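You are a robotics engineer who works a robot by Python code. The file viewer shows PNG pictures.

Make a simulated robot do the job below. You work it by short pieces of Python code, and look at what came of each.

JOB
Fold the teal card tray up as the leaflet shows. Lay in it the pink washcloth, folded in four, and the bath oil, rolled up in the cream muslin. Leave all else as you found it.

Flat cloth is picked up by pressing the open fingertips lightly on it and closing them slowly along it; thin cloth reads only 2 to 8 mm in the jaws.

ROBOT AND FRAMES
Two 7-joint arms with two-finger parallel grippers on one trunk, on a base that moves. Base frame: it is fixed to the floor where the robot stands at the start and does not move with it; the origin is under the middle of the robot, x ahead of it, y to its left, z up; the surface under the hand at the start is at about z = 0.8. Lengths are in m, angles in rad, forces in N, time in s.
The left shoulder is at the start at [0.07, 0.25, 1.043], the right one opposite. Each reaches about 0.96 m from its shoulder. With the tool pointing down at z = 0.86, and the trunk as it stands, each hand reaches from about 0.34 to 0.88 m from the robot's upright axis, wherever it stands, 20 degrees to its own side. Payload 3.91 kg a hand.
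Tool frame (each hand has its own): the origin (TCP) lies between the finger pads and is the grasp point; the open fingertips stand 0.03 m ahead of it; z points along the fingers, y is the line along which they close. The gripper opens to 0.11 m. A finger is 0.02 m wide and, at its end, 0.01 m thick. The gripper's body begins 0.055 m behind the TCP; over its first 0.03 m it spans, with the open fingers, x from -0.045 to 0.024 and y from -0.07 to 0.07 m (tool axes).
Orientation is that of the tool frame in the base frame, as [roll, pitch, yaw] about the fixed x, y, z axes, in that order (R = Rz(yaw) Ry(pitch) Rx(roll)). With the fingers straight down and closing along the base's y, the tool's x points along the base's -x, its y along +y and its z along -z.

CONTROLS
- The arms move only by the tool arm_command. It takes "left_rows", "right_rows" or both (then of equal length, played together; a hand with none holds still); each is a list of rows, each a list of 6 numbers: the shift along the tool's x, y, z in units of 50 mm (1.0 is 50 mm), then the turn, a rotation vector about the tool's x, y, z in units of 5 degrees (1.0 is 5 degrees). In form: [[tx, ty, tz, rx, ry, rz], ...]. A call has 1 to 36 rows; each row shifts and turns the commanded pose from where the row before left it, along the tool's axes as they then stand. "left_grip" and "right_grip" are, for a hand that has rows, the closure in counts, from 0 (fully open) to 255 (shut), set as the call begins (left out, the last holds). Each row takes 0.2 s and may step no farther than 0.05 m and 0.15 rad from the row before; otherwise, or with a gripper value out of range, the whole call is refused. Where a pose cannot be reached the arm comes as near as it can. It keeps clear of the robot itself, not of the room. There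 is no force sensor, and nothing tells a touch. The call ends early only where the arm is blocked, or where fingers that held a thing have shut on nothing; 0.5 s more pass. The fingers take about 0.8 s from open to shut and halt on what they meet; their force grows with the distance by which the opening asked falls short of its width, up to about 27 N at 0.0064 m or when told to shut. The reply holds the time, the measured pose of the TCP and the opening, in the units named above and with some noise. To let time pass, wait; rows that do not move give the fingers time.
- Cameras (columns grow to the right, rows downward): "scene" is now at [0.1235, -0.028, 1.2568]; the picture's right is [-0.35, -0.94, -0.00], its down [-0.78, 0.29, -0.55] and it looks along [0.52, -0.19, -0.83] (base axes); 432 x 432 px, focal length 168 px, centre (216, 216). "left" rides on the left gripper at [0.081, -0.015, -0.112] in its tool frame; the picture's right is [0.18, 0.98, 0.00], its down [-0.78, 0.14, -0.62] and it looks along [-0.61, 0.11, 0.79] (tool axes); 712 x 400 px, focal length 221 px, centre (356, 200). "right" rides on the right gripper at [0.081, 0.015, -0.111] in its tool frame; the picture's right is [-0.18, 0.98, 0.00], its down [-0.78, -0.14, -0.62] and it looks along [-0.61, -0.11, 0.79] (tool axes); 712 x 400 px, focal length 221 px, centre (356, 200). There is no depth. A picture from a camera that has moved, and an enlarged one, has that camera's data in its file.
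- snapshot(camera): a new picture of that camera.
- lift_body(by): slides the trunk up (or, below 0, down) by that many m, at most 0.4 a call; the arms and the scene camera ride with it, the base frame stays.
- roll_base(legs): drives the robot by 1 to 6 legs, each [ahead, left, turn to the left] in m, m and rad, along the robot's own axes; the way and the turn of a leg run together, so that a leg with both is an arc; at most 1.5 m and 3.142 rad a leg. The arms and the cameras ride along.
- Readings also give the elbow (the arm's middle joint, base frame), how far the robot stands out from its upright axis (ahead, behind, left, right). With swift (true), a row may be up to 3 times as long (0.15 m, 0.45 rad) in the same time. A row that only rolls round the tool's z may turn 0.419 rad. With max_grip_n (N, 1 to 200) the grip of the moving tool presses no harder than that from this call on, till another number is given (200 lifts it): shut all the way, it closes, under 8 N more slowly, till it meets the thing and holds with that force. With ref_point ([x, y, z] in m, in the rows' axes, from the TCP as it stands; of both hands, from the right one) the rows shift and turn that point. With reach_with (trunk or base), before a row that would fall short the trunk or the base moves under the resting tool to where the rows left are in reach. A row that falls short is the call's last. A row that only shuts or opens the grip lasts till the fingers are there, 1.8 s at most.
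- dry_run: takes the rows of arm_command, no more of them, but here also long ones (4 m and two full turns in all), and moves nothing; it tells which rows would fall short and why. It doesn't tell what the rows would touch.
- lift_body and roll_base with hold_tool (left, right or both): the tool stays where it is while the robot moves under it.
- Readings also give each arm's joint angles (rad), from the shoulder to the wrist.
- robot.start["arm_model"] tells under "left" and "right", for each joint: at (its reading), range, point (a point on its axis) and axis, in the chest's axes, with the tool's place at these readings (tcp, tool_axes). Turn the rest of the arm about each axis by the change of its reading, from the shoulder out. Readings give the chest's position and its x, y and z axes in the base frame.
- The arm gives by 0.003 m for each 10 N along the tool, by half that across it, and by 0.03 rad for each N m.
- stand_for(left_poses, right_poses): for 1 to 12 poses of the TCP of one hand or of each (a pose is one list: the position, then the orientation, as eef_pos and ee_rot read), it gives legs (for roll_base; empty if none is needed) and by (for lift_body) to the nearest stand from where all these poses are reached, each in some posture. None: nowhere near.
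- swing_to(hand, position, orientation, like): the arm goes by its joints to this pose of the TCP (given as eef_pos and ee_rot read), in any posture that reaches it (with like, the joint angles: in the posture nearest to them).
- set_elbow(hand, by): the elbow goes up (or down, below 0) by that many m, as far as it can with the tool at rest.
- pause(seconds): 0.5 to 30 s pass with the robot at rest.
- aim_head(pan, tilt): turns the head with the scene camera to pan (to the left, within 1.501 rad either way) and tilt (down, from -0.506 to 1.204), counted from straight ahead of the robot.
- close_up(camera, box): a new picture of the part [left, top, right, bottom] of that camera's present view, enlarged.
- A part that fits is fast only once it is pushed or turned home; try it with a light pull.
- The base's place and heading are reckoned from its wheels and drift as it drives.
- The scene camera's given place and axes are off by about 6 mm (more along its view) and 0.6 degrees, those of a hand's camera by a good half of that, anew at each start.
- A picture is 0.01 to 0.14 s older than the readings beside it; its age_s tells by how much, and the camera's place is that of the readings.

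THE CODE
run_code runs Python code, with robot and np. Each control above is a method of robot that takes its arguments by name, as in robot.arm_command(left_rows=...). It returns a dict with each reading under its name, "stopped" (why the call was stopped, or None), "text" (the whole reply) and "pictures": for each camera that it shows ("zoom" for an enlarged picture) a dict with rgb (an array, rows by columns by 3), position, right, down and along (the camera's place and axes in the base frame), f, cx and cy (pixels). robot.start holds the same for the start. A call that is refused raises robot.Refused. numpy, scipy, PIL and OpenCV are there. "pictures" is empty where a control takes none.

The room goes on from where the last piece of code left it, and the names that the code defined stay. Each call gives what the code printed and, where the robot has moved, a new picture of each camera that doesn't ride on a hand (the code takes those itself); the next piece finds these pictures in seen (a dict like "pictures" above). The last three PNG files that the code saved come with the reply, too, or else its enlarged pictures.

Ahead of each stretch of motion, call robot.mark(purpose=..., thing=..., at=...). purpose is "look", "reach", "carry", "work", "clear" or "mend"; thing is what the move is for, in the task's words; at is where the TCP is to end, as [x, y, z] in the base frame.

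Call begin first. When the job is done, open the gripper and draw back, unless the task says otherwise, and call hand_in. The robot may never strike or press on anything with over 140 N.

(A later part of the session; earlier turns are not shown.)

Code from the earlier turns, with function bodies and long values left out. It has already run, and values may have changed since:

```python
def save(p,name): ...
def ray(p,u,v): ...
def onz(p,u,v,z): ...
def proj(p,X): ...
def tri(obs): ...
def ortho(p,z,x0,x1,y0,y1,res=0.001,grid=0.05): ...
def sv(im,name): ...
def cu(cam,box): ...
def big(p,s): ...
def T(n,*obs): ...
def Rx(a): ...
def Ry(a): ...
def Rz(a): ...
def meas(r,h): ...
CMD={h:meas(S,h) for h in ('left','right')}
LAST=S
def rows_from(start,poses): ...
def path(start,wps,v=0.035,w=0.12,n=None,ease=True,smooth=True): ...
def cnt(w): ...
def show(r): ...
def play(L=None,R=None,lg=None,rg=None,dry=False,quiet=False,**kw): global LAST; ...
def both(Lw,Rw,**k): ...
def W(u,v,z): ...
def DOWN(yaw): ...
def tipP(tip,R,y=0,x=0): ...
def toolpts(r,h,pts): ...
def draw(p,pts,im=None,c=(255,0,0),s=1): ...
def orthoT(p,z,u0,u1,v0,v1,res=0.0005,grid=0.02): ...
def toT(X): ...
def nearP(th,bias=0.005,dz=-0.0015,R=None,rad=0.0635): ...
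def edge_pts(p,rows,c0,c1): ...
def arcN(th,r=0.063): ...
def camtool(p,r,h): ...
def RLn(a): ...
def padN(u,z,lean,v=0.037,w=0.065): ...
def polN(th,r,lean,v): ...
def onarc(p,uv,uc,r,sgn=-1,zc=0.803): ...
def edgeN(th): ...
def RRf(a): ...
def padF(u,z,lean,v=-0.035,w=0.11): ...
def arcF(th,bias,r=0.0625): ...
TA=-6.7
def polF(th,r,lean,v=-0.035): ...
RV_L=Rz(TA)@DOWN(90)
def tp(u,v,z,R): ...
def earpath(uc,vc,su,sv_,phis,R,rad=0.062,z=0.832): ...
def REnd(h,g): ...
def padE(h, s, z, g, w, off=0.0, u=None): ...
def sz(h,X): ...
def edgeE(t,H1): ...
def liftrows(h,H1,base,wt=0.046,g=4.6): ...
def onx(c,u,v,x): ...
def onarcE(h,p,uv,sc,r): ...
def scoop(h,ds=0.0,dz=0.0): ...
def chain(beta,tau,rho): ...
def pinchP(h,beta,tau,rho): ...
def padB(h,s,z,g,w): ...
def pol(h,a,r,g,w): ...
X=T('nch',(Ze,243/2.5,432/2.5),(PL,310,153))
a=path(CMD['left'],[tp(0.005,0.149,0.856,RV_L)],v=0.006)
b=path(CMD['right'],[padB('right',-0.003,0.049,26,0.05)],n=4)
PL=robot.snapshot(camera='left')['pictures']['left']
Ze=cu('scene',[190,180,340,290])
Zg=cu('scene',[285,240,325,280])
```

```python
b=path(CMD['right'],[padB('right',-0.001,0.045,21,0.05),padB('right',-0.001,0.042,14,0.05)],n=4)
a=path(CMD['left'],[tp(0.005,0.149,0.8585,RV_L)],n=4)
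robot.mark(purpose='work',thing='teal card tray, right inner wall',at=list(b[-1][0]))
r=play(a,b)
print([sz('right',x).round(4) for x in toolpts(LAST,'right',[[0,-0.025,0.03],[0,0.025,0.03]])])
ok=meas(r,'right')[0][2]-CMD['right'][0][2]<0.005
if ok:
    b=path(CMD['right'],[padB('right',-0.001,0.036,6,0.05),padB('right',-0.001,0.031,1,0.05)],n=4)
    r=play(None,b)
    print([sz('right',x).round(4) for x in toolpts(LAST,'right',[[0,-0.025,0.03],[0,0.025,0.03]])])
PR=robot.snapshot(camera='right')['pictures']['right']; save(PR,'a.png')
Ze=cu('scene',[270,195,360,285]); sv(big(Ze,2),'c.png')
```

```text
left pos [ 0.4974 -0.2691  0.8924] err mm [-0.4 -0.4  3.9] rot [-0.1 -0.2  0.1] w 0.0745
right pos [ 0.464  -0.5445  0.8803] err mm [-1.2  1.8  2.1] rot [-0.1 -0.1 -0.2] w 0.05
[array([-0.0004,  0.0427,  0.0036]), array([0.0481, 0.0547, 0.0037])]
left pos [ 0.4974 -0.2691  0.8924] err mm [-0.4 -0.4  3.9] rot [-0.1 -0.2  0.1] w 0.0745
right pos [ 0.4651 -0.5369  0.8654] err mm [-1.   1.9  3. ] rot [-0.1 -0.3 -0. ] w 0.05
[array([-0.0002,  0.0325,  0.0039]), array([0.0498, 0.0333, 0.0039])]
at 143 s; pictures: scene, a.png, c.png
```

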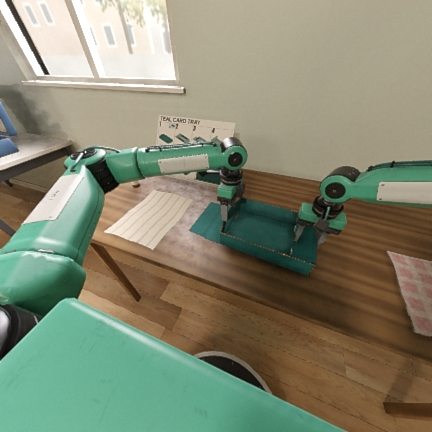

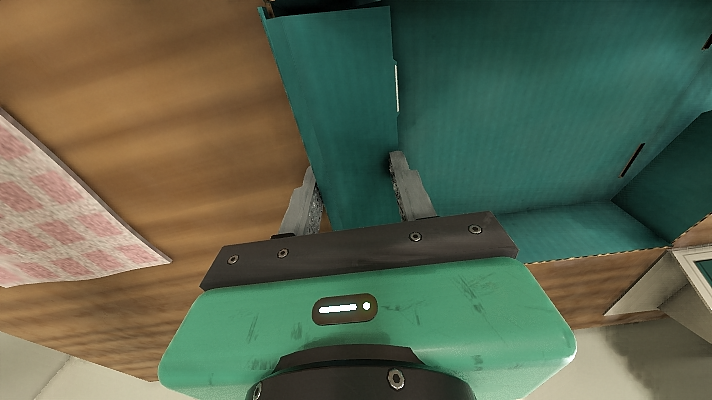

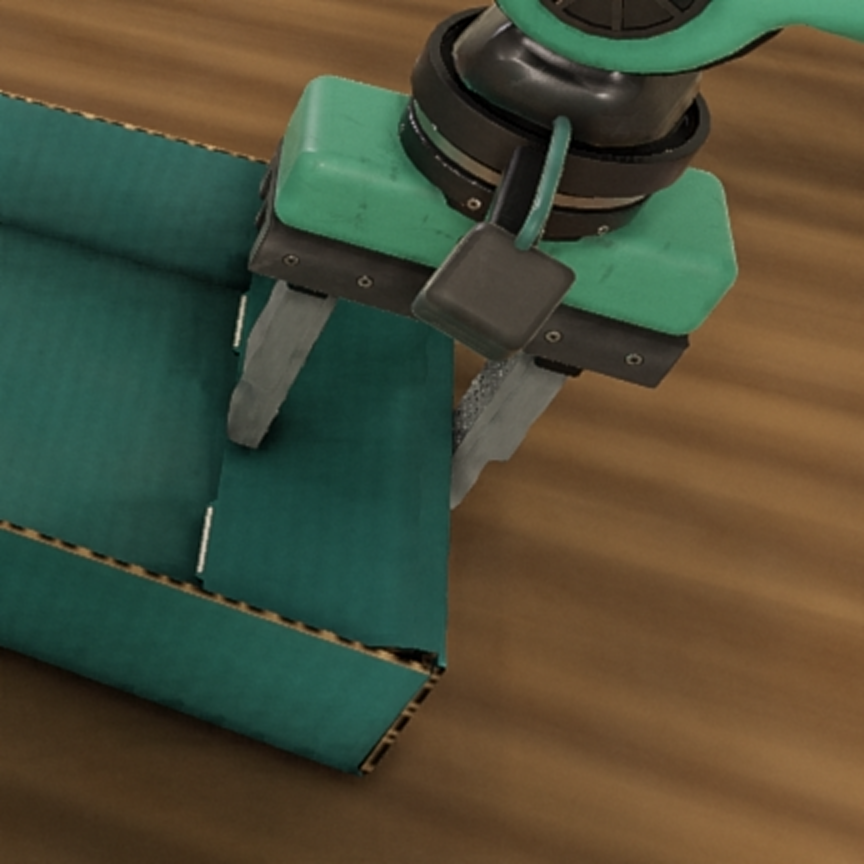

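```python
robot.mark(purpose='work',thing='teal card tray, right inner wall',at=list(padB('right',-0.001,0.016,0,0.012)[0]))
r=play(None,[padB('right',-0.007,0.029,0.5,0.05)],quiet=True)
r=play(None,[padB('right',-0.007,0.023,0,0.036)],rg=0.036,max_grip_n=12,quiet=True)
r=play(None,[padB('right',-0.005,0.018,0,0.022)],rg=0.022)
r=play(None,[padB('right',-0.001,0.016,0,0.012)]*2,rg=0.0)
print([sz('right',x).round(4) for x in toolpts(LAST,'right',[[0,-r['right_width']/2,0.03],[0,r['right_width']/2,0.03]])])
PR=robot.snapshot(camera='right')['pictures']['right']; save(PR,'a.png')
Ze=cu('scene',[270,195,360,285]); sv(big(Ze,2),'c.png')
Zg=cu('scene',[285,235,325,275]); sv(big(Zg,2.2),'b.png')
```

```text
left pos [ 0.4976 -0.2692  0.8921] err mm [-0.2 -0.5  3.6] rot [-0.2 -0.1  0. ] w 0.0755
right pos [ 0.4631 -0.5539  0.8508] err mm [-1.   2.3  1.8] rot [ 0.2 -0.1  0. ] w 0.0283
left pos [ 0.4976 -0.2693  0.892 ] err mm [-0.2 -0.6  3.5] rot [-0.2 -0.1  0. ] w 0.0755
right pos [ 0.4627 -0.555   0.8507] err mm [-1.2  2.2  3.7] rot [ 0.1 -0.2 -0.1] w 0.0257
[array([-0.0068,  0.0182,  0.0036]), array([0.0189, 0.0182, 0.0036])]
at 146 s; pictures: scene, a.png, c.png, b.png
```

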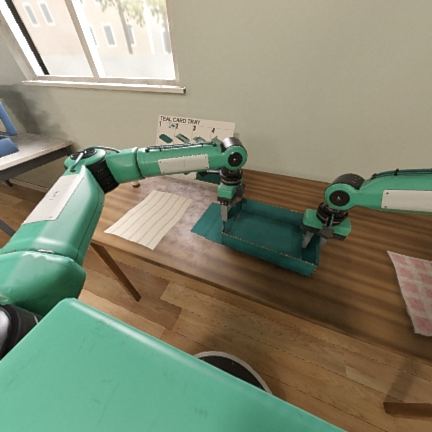

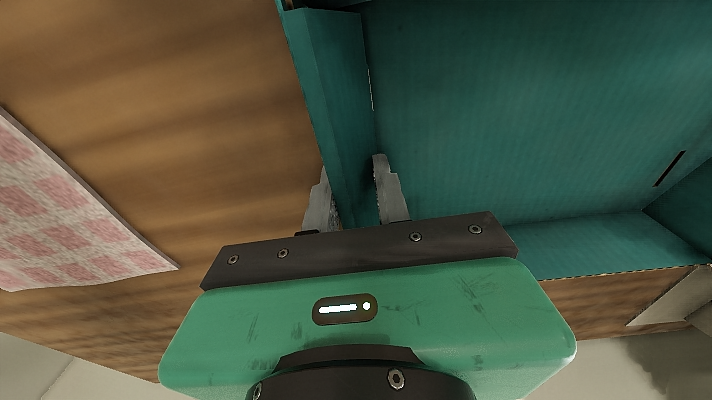

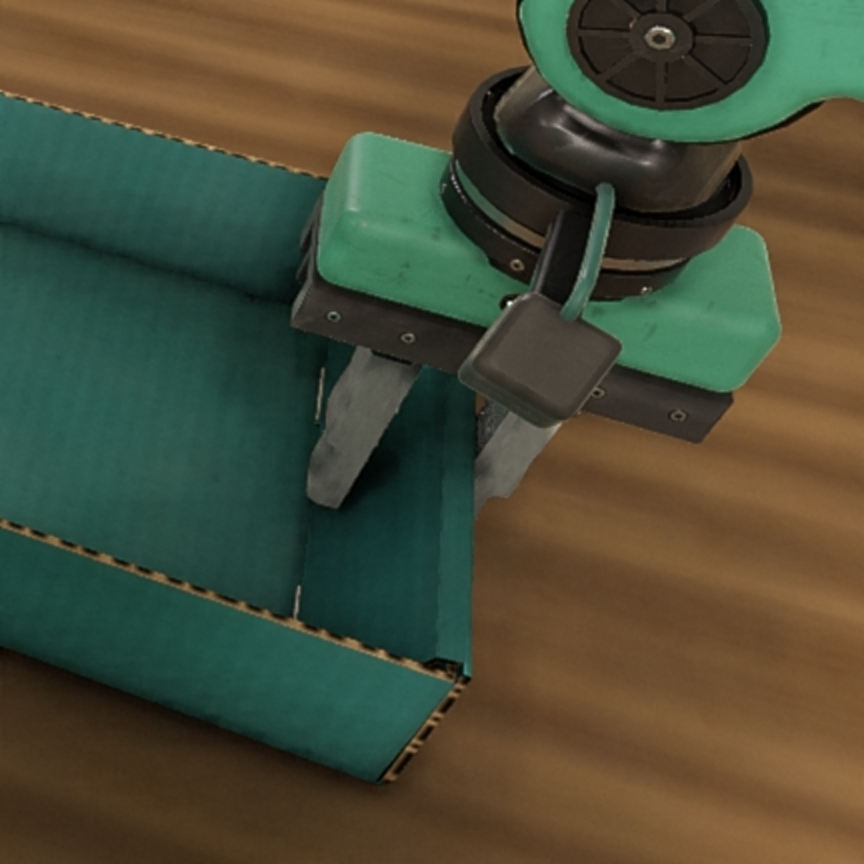

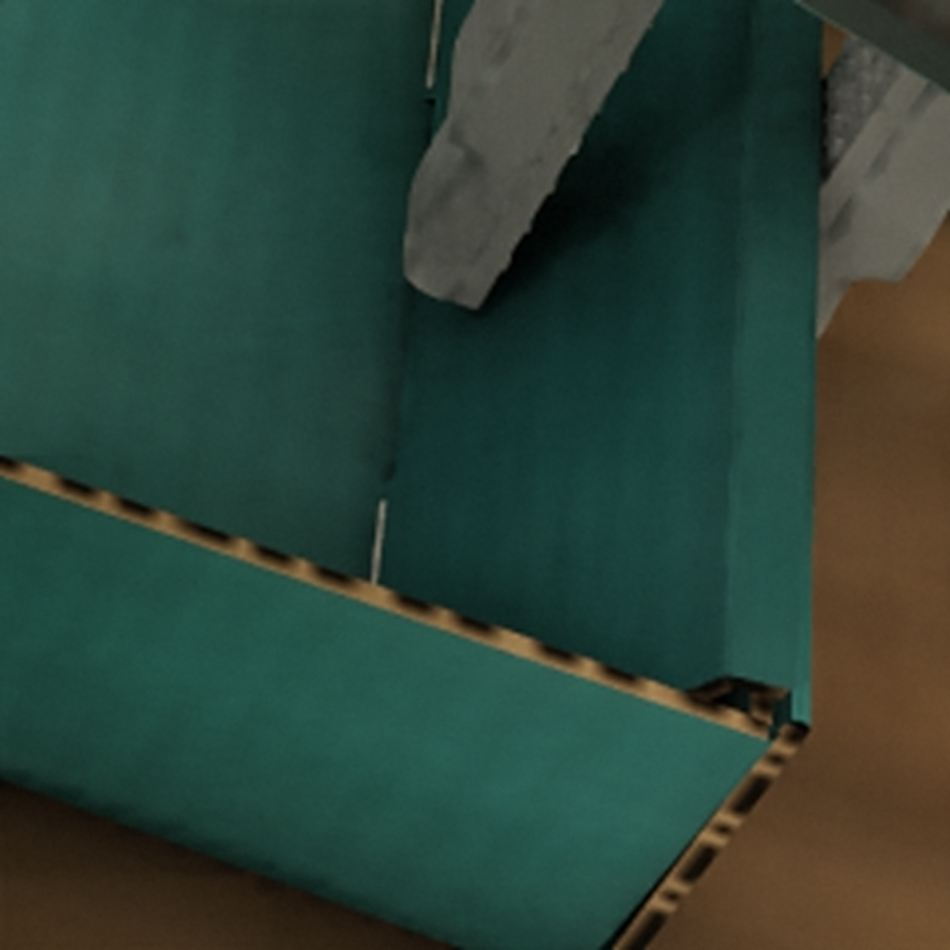

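```python
FR=cu('right',[250,0,430,130]); sv(np.clip(big(FR,2).astype(float)*1.8,0,255).astype(np.uint8),'a.png')
FR2=cu('right',[290,120,430,240]); sv(np.clip(big(FR2,2).astype(float)*1.8,0,255).astype(np.uint8),'b.png')
Zg=cu('scene',[292,252,322,282]); sv(np.clip(big(Zg,2.2).astype(float)*1.6,0,255).astype(np.uint8),'c.png')
```

```text
at 146 s; pictures: a.png, b.png, c.png
```

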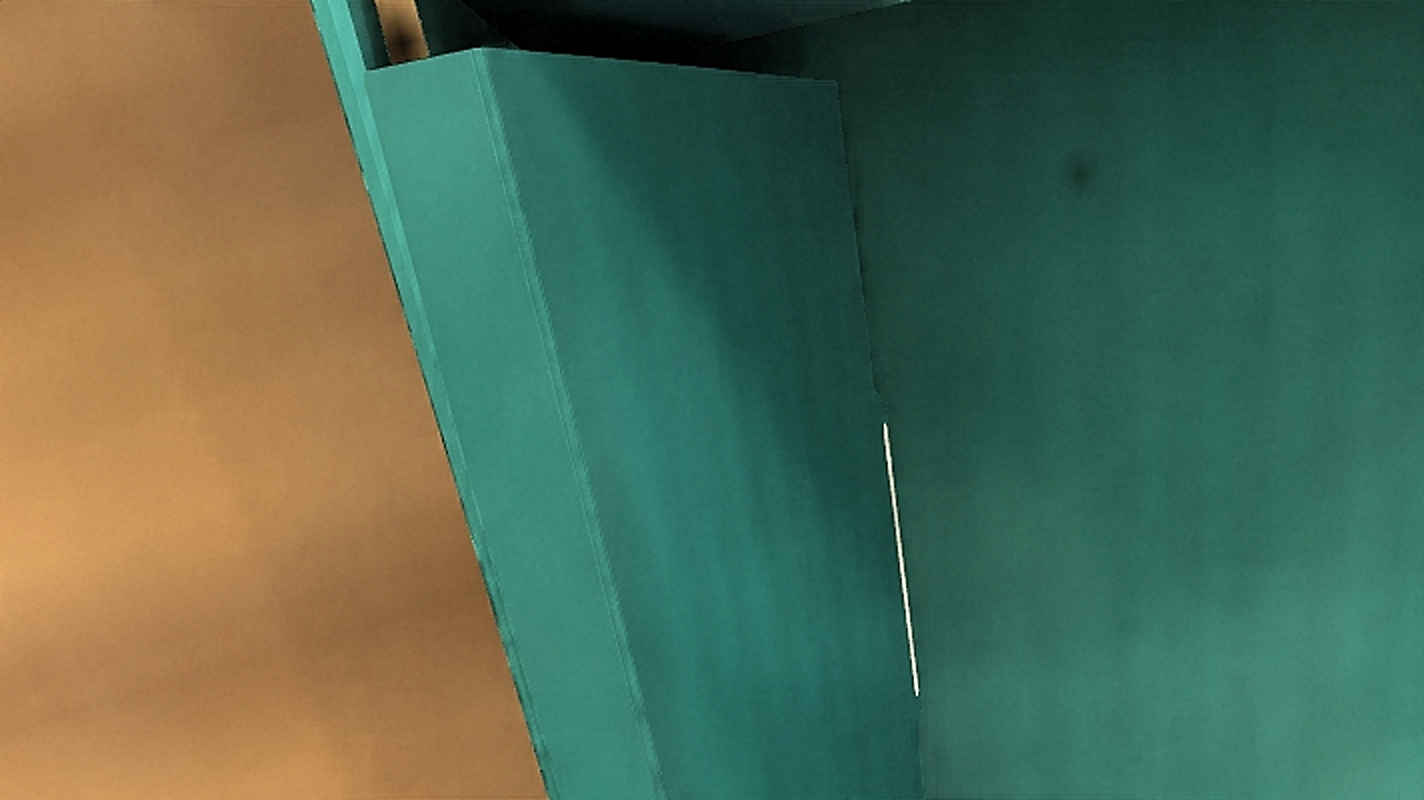

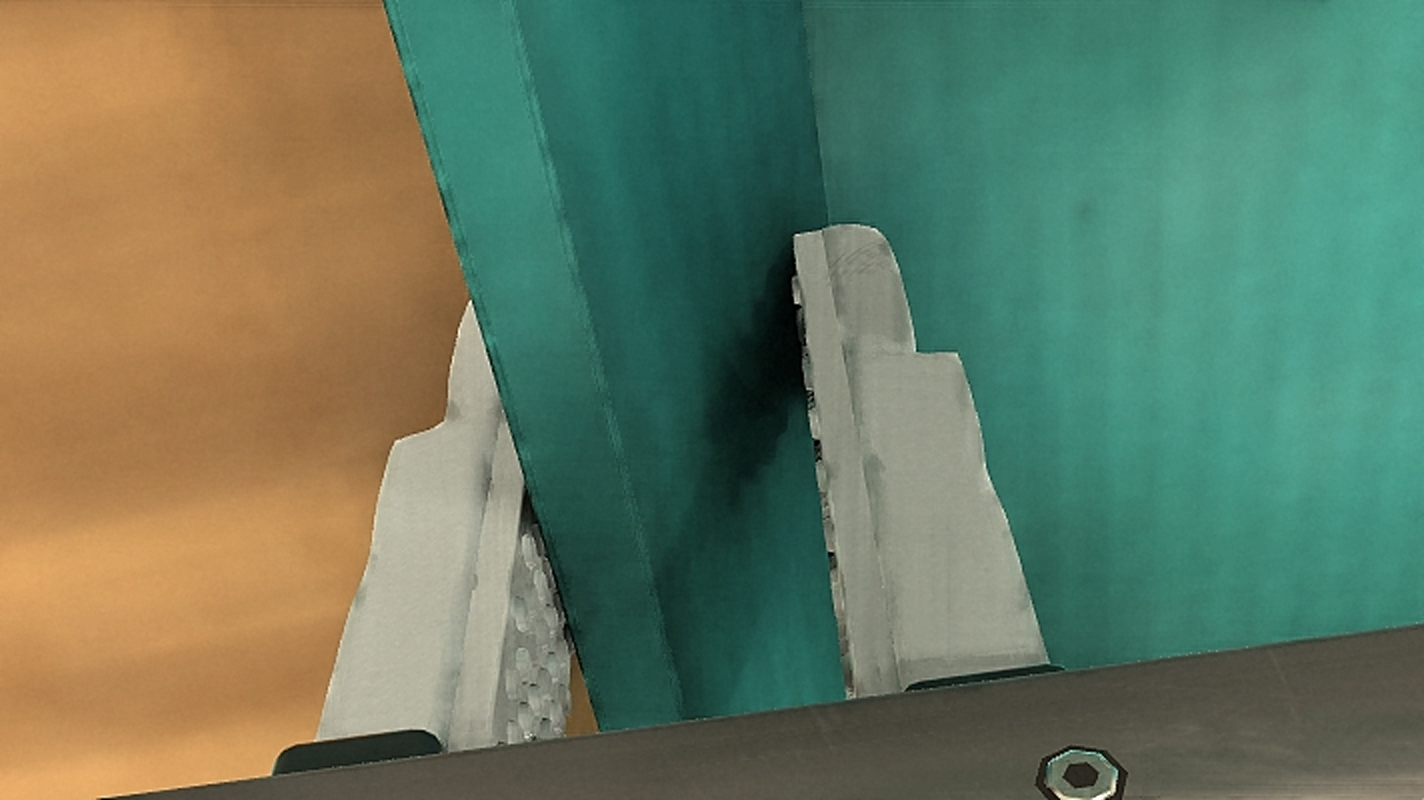

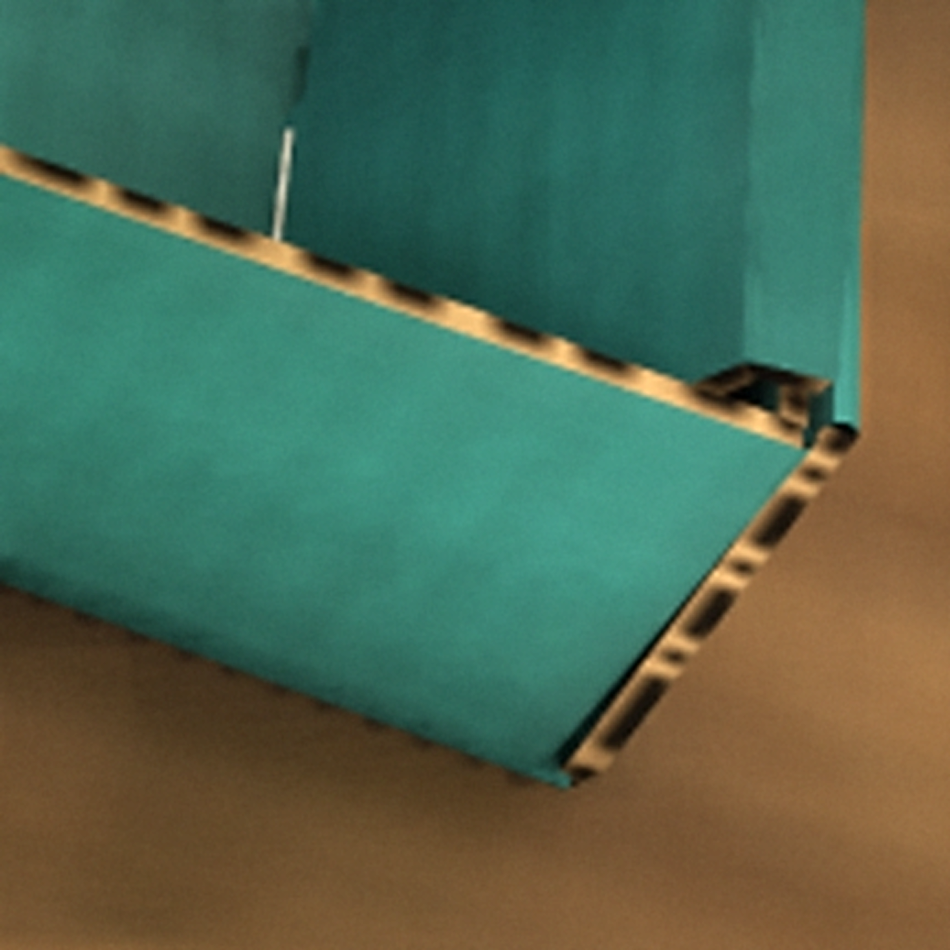

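```python
robot.mark(purpose='work',thing='teal card tray, right inner wall',at=list(padB('right',-0.001,0.0185,2,0.012)[0]))
r=play(None,[padB('right',-0.001,0.0185,1.5,0.012),padB('right',-0.001,0.0185,2.5,0.012),padB('right',-0.001,0.0185,2.5,0.012)],max_grip_n=22)
print([sz('right',x).round(4) for x in toolpts(LAST,'right',[[0,-r['right_width']/2,0.03],[0,r['right_width']/2,0.03]])])
def br(p,s,k=1.7): return np.clip(big(p,s).astype(float)*k,0,255).astype(np.uint8)
FR=cu('right',[250,0,430,230]); sv(br(FR,2),'a.png')
Ze=cu('scene',[270,195,360,285]); sv(br(Ze,2,1.3),'c.png')
```

```text
left pos [ 0.4976 -0.2693  0.8916] err mm [-0.2 -0.6  3.1] rot [-0.1 -0.1  0.1] w 0.075
right pos [ 0.463 -0.557  0.851] err mm [-0.8  1.5  1.3] rot [-0.6 -0.  -0.1] w 0.0235
[array([-0.0067,  0.0181,  0.0041]), array([0.0168, 0.0189, 0.0041])]
at 146 s; pictures: scene, a.png, c.png
```

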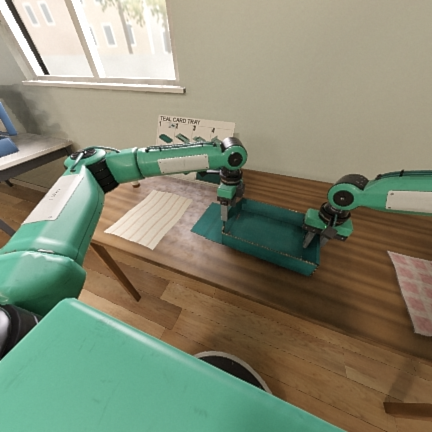

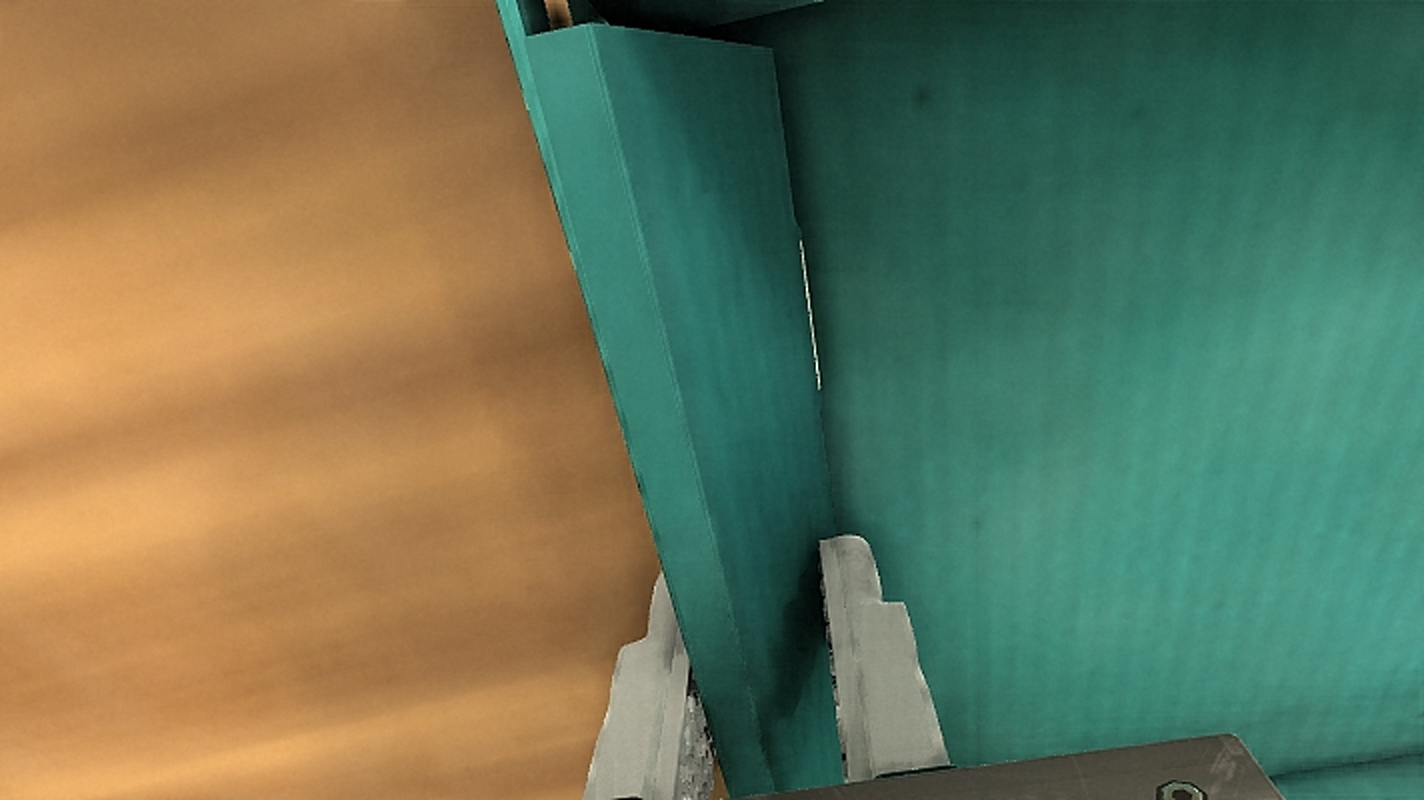

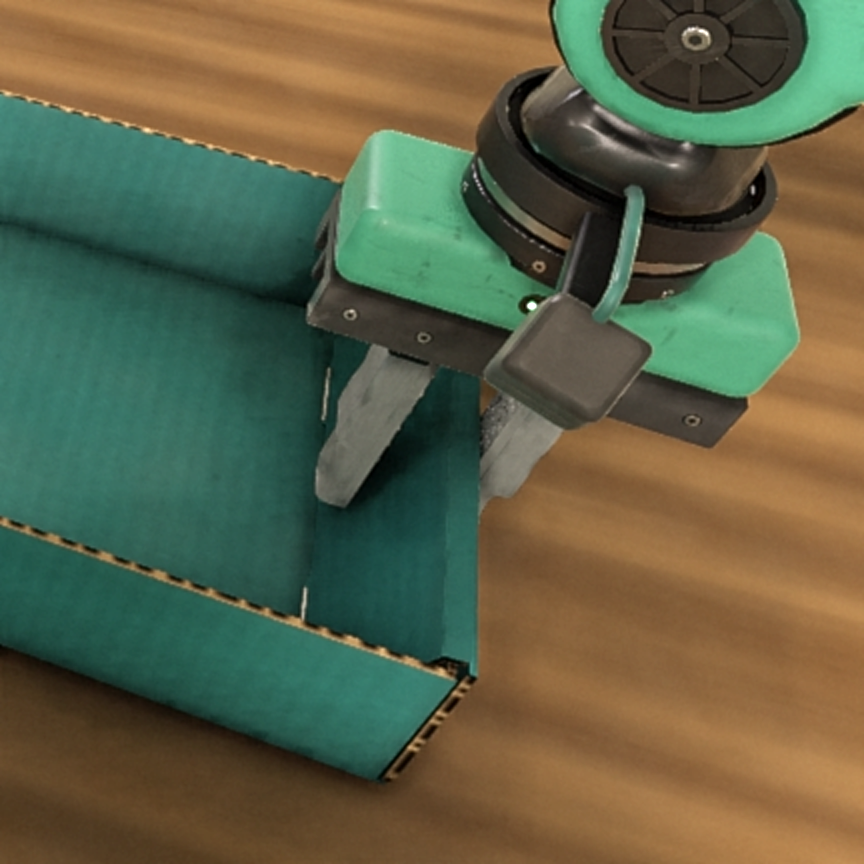

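```python
Zg=cu('scene',[304,252,322,270]); sv(br(Zg,2.2),'c.png')
Zi=cu('scene',[292,252,322,282]); sv(br(Zi,2.2),'b.png')
def onu(p,uv,u):
    o,d=ray(p,*uv); o2=toT(o); d2=Rz(TA).T@d; t=(u-o2[0])/d2[0]; return o+d*t
FR=cu('right',[255,0,335,45]); sv(br(FR,2),'a.png')
print(LAST['time'])
```

```text
146.2
at 146 s; pictures: c.png, b.png, a.png
```

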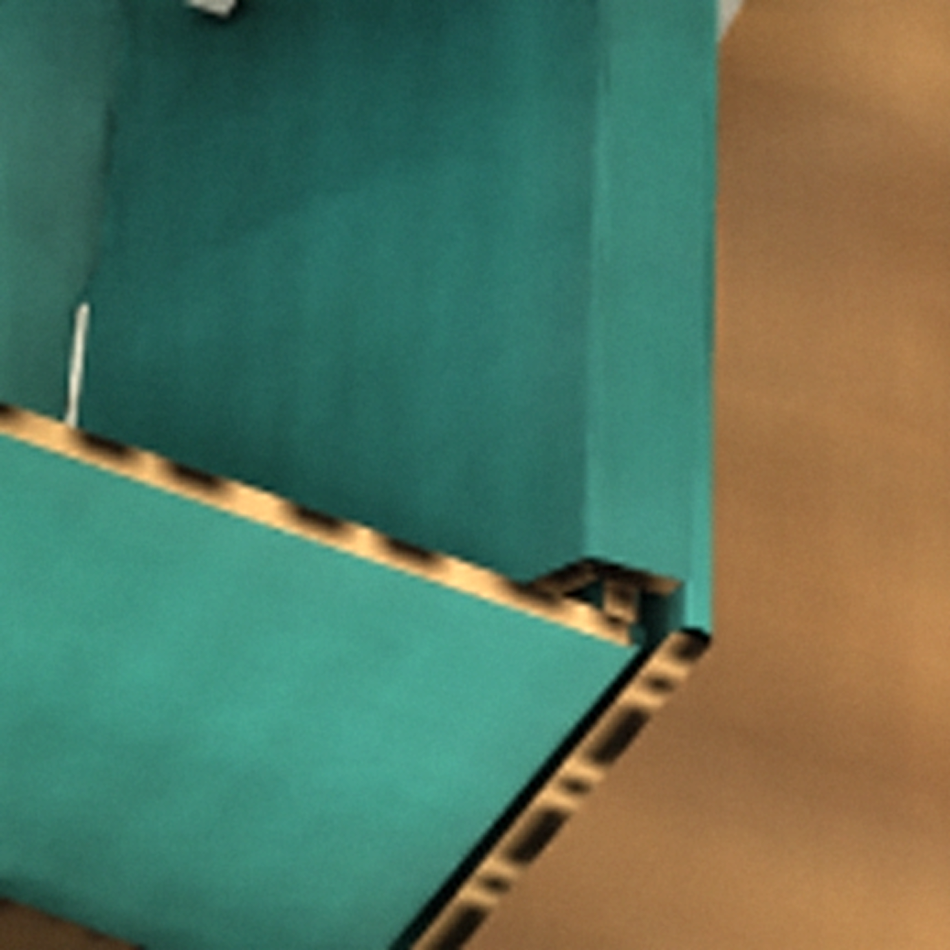

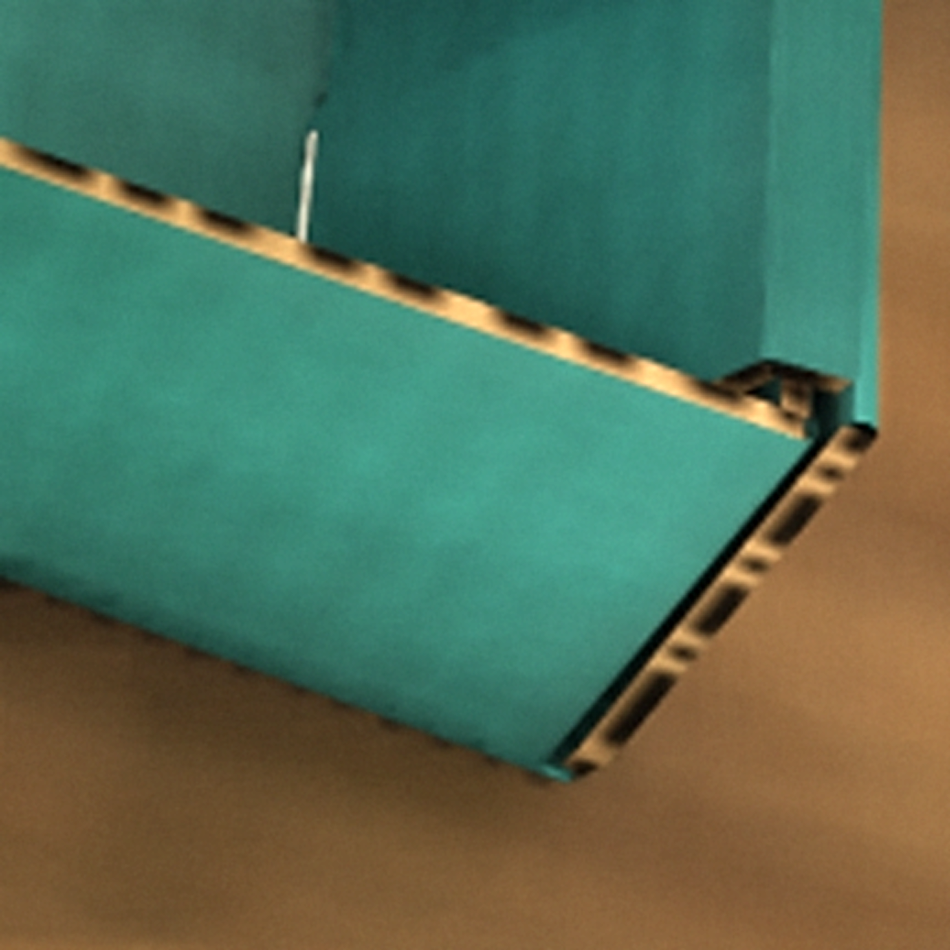

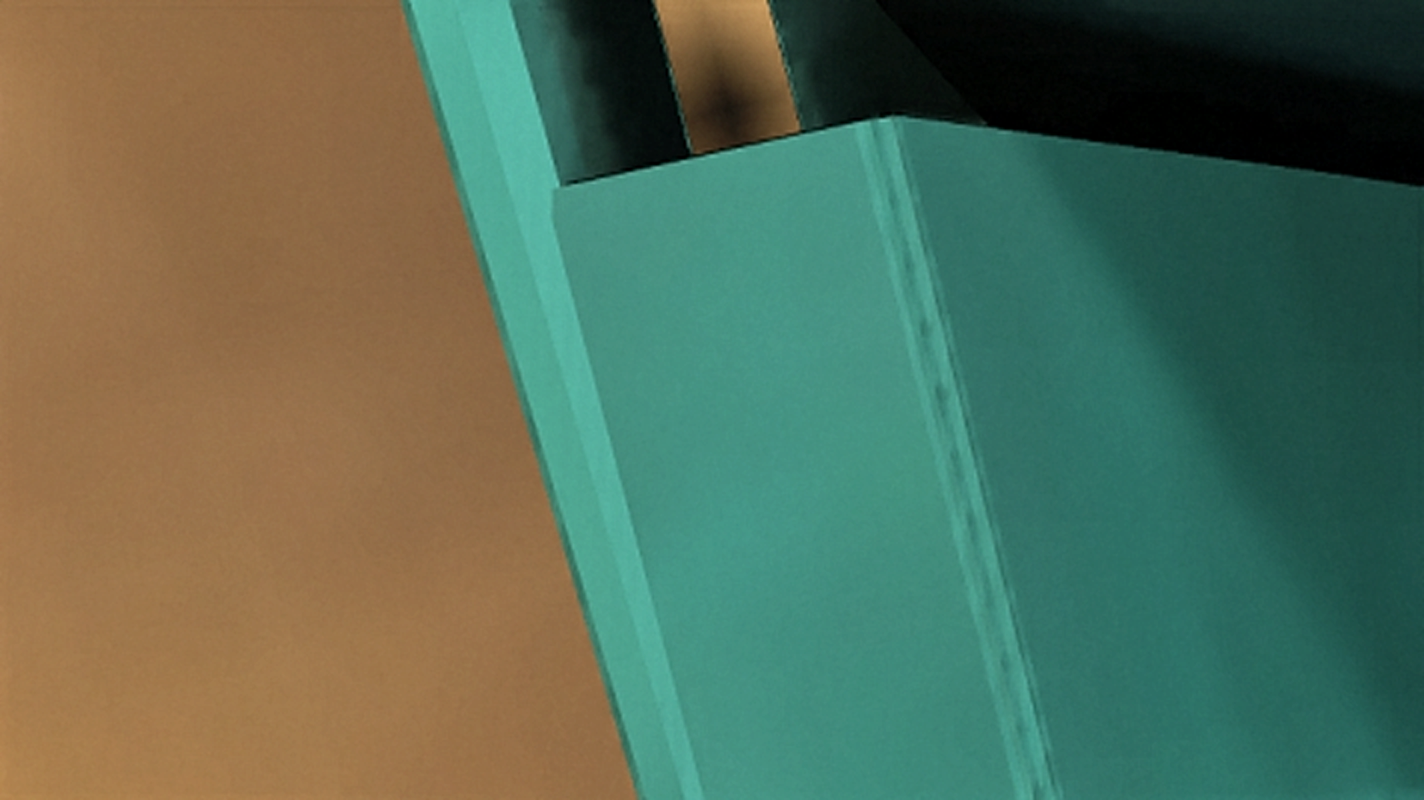

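```python
for n,uv,u in [('outer top',(862,432),-0.099),('outer foot',(578,776),-0.099),('strip H1',(850,383),-0.092),('strip H2',(768,367),-0.092),('inner',(724,389),-0.092),('tab line end',(314,132),-0.035),('long wall top',(808,438),-0.101)]:
    print(n,sz('right',onu(Zi,(uv[0]/2.2,uv[1]/2.2),u)).round(4))
FR=cu('right',[250,0,430,230])
for n,uv,z in [('H1',(527,36),0.866),('H2',(593,24),0.866),('bottom corner',(773,47),0.806),('tab0',(801,241),0.805),('tab1',(820,390),0.805)]:
    print(n,sz('right',onz(FR,uv[0]/2,uv[1]/2,z)).round(4))
Zj=cu('scene',[293,222,323,252]); sv(br(Zj,2.2),'b.png')
FR=cu('right',[335,55,405,125]); sv(br(FR,2,2.5),'a.png')
```

```text
outer top [-0.01    0.0609 -0.099 ]
outer foot [-0.0095 -0.0011 -0.099 ]
strip H1 [-0.0101  0.0581 -0.092 ]
strip H2 [-0.0041  0.0566 -0.092 ]
inner [-0.0023  0.0517 -0.092 ]
tab line end [ 0.0188 -0.0004 -0.035 ]
long wall top [-0.0061  0.0602 -0.101 ]
H1 [-0.0037  0.0635 -0.0852]
H2 [ 0.0029  0.0635 -0.085 ]
bottom corner [ 0.0224  0.0035 -0.0822]
tab0 [ 0.0227  0.0025 -0.055 ]
tab1 [ 0.0224  0.0025 -0.0286]
at 146 s; pictures: b.png, a.png
```

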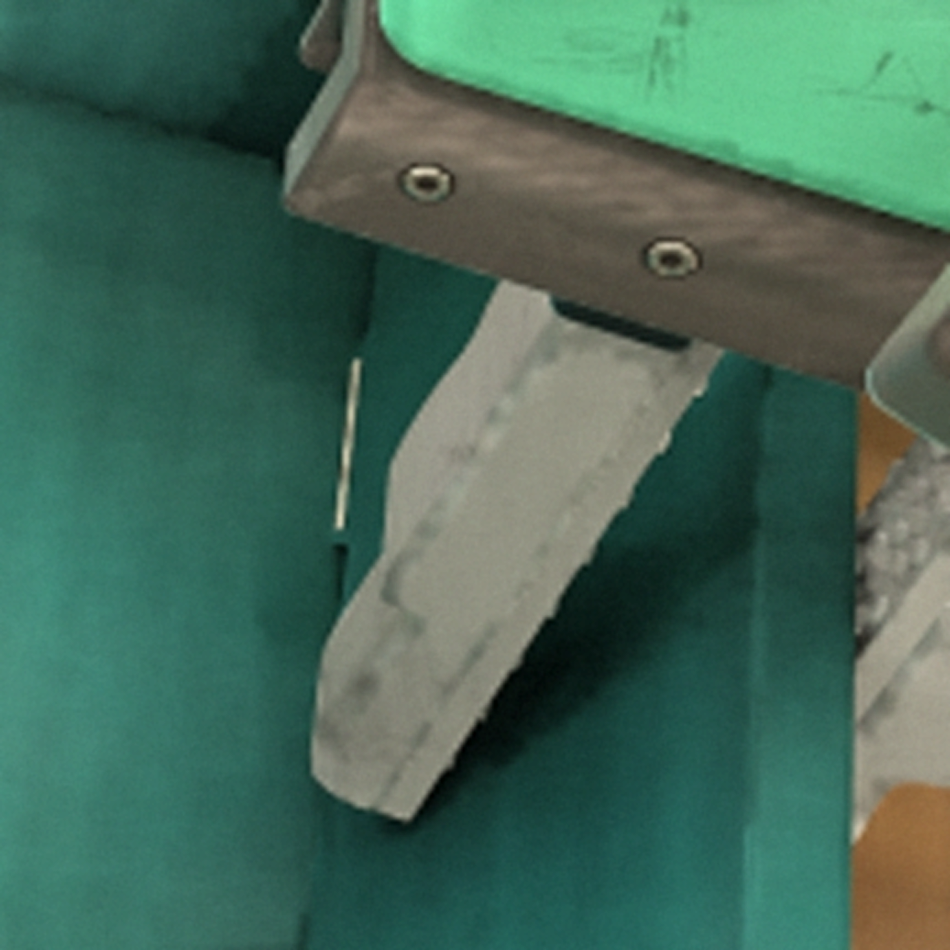

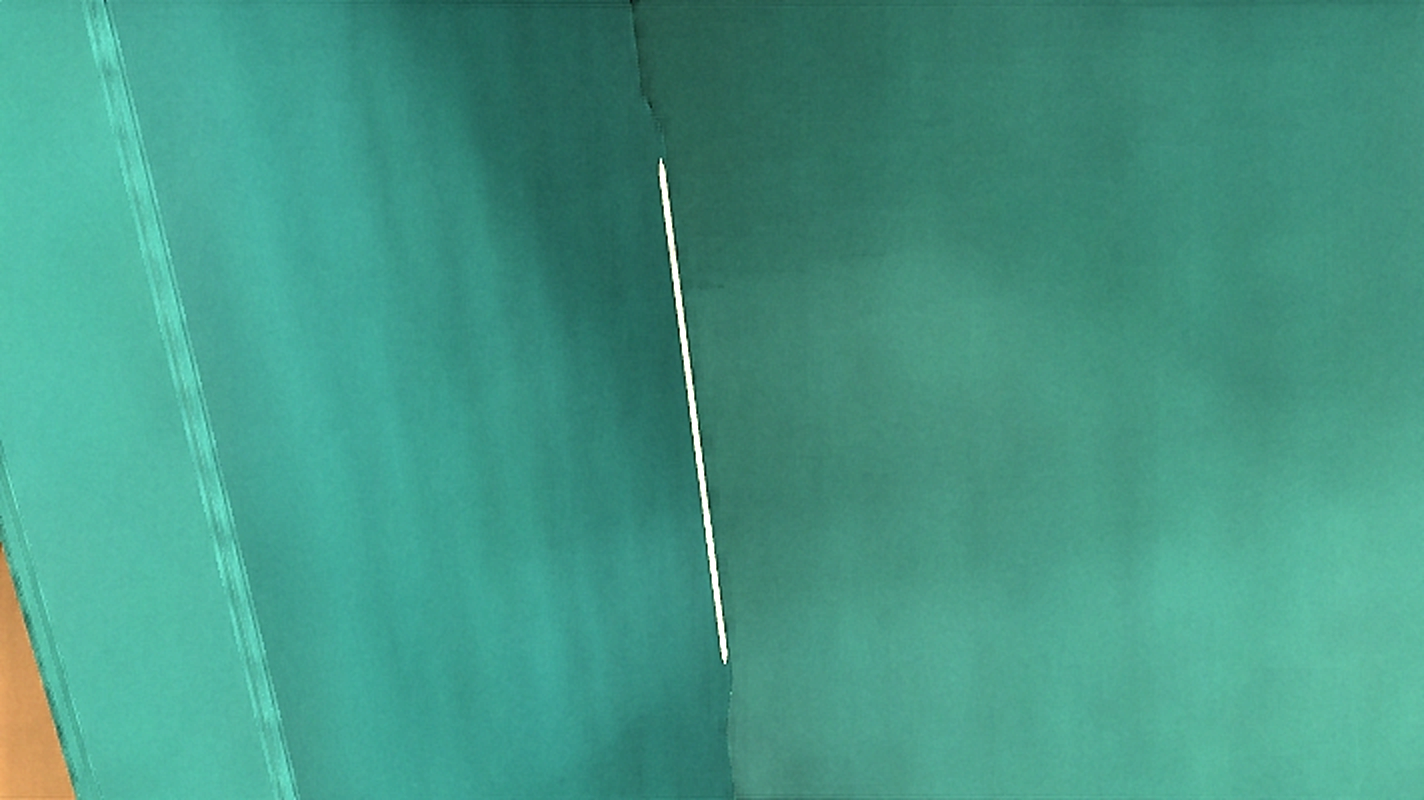

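```python
def leanP(h,g,s0=-0.0045,zt=0.0185,w=0.012):
    a=np.radians(g); O=np.array([s0,0])+np.array([-0.0014*np.cos(a)-zt*np.sin(a),zt*np.cos(a)-0.0014*np.sin(a)])
    return padB(h,O[0],O[1],g,w)
b=[leanP('right',g,s0=s) for g,s in ((5,-0.001),(8,-0.002),(11,-0.003),(12,-0.004),(12,-0.004))]
robot.mark(purpose='work',thing='teal card tray, right inner wall',at=list(b[-1][0]))
r=play(None,b)
print([sz('right',x).round(4) for x in toolpts(LAST,'right',[[0,-r['right_width']/2,0.03],[0,r['right_width']/2,0.03]])])
FR=cu('right',[250,0,430,230]); sv(br(FR,2),'a.png')
Zi=cu('scene',[288,228,333,283]); sv(br(Zi,2.2),'b.png')
```

```text
left pos [ 0.4974 -0.2695  0.8914] err mm [-0.4 -0.8  2.9] rot [-0.2 -0.1  0. ] w 0.0757
right pos [ 0.4612 -0.5687  0.8517] err mm [-1.   3.   2.3] rot [ 0.1 -0.1 -0.2] w 0.0225
[array([-0.0124,  0.0175,  0.0037]), array([0.0096, 0.0222, 0.0037])]
at 147 s; pictures: scene, a.png, b.png
```

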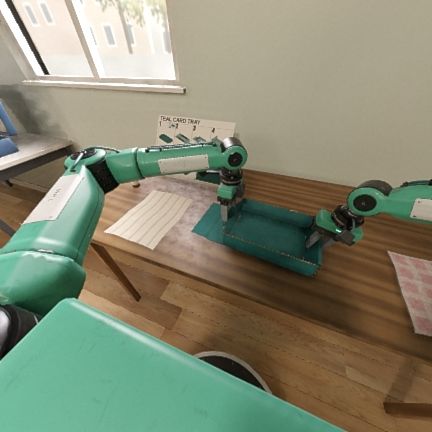

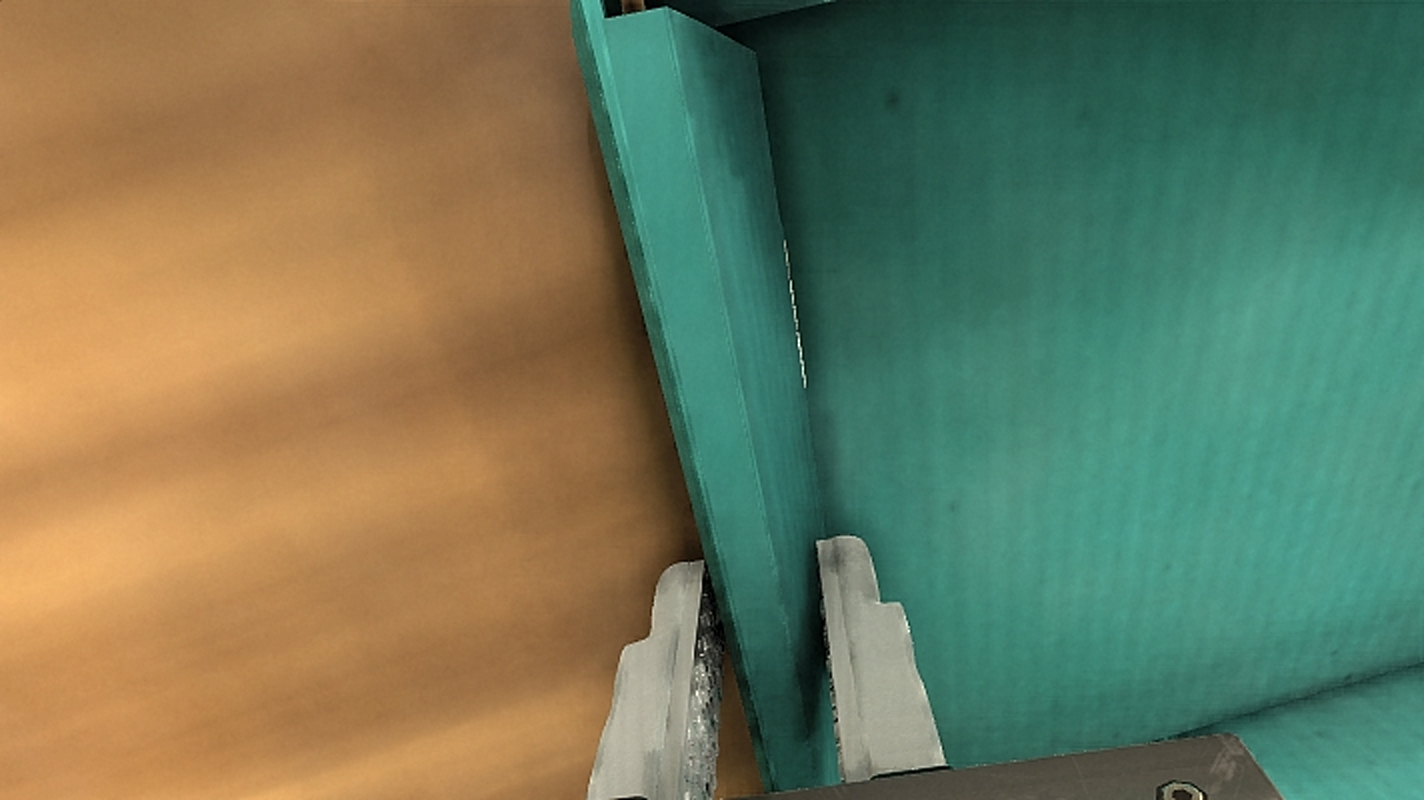

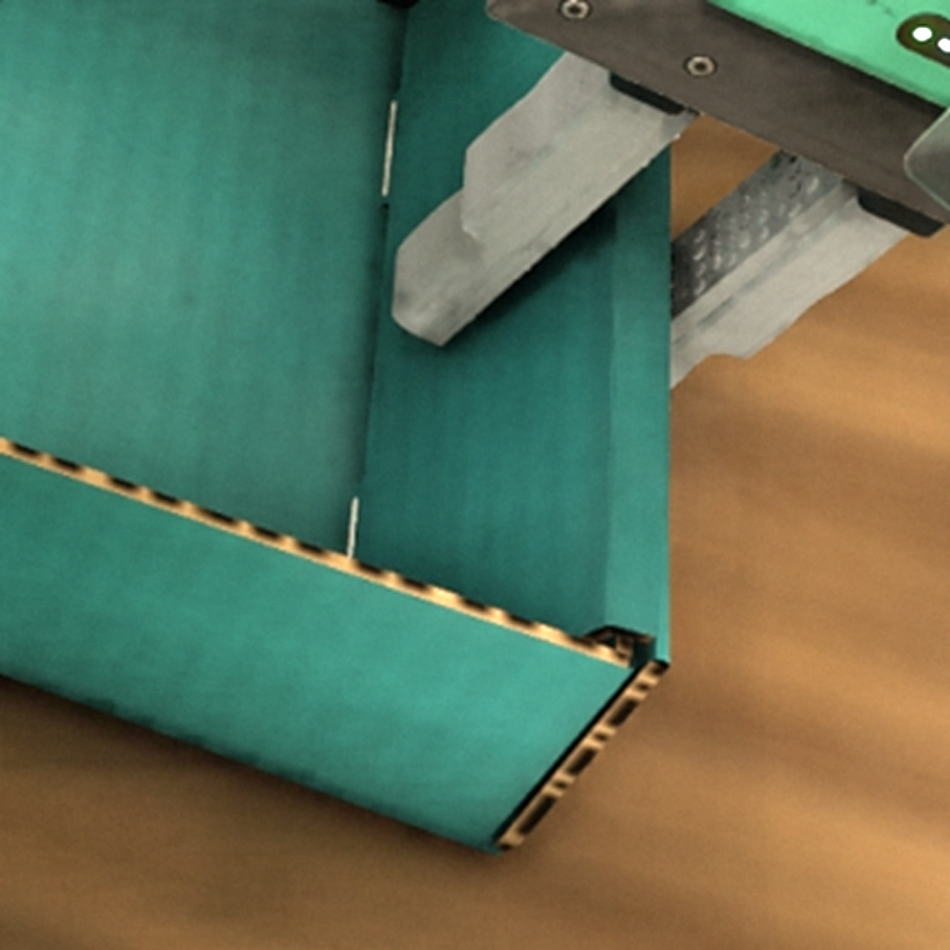

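```python
b=path(CMD['right'],[padB('right',-0.0125,0.0205,0,0.036)],n=3)
robot.mark(purpose='mend',thing='teal card tray, right inner wall',at=list(b[-1][0]))
r=play(None,b,rg=0.036)
print([sz('right',x).round(4) for x in toolpts(LAST,'right',[[0,-r['right_width']/2,0.03],[0,r['right_width']/2,0.03]])])
FR=cu('right',[250,0,430,230]); sv(br(FR,2),'a.png')
Zi=cu('scene',[290,228,335,283]); sv(br(Zi,2.2),'b.png')
Zg=cu('scene',[297,250,327,280]); sv(br(Zg,2.2),'c.png')
```

```text
left pos [ 0.4978 -0.2691  0.8911] err mm [-0.  -0.4  2.6] rot [-0.1 -0.1  0.1] w 0.075
right pos [ 0.463  -0.5547  0.853 ] err mm [-1.   2.   1.5] rot [ 0.  -0.  -0.1] w 0.0362
[array([-0.0117,  0.0205,  0.0037]), array([0.0245, 0.0205, 0.0038])]
at 148 s; pictures: scene, a.png, b.png, c.png
```

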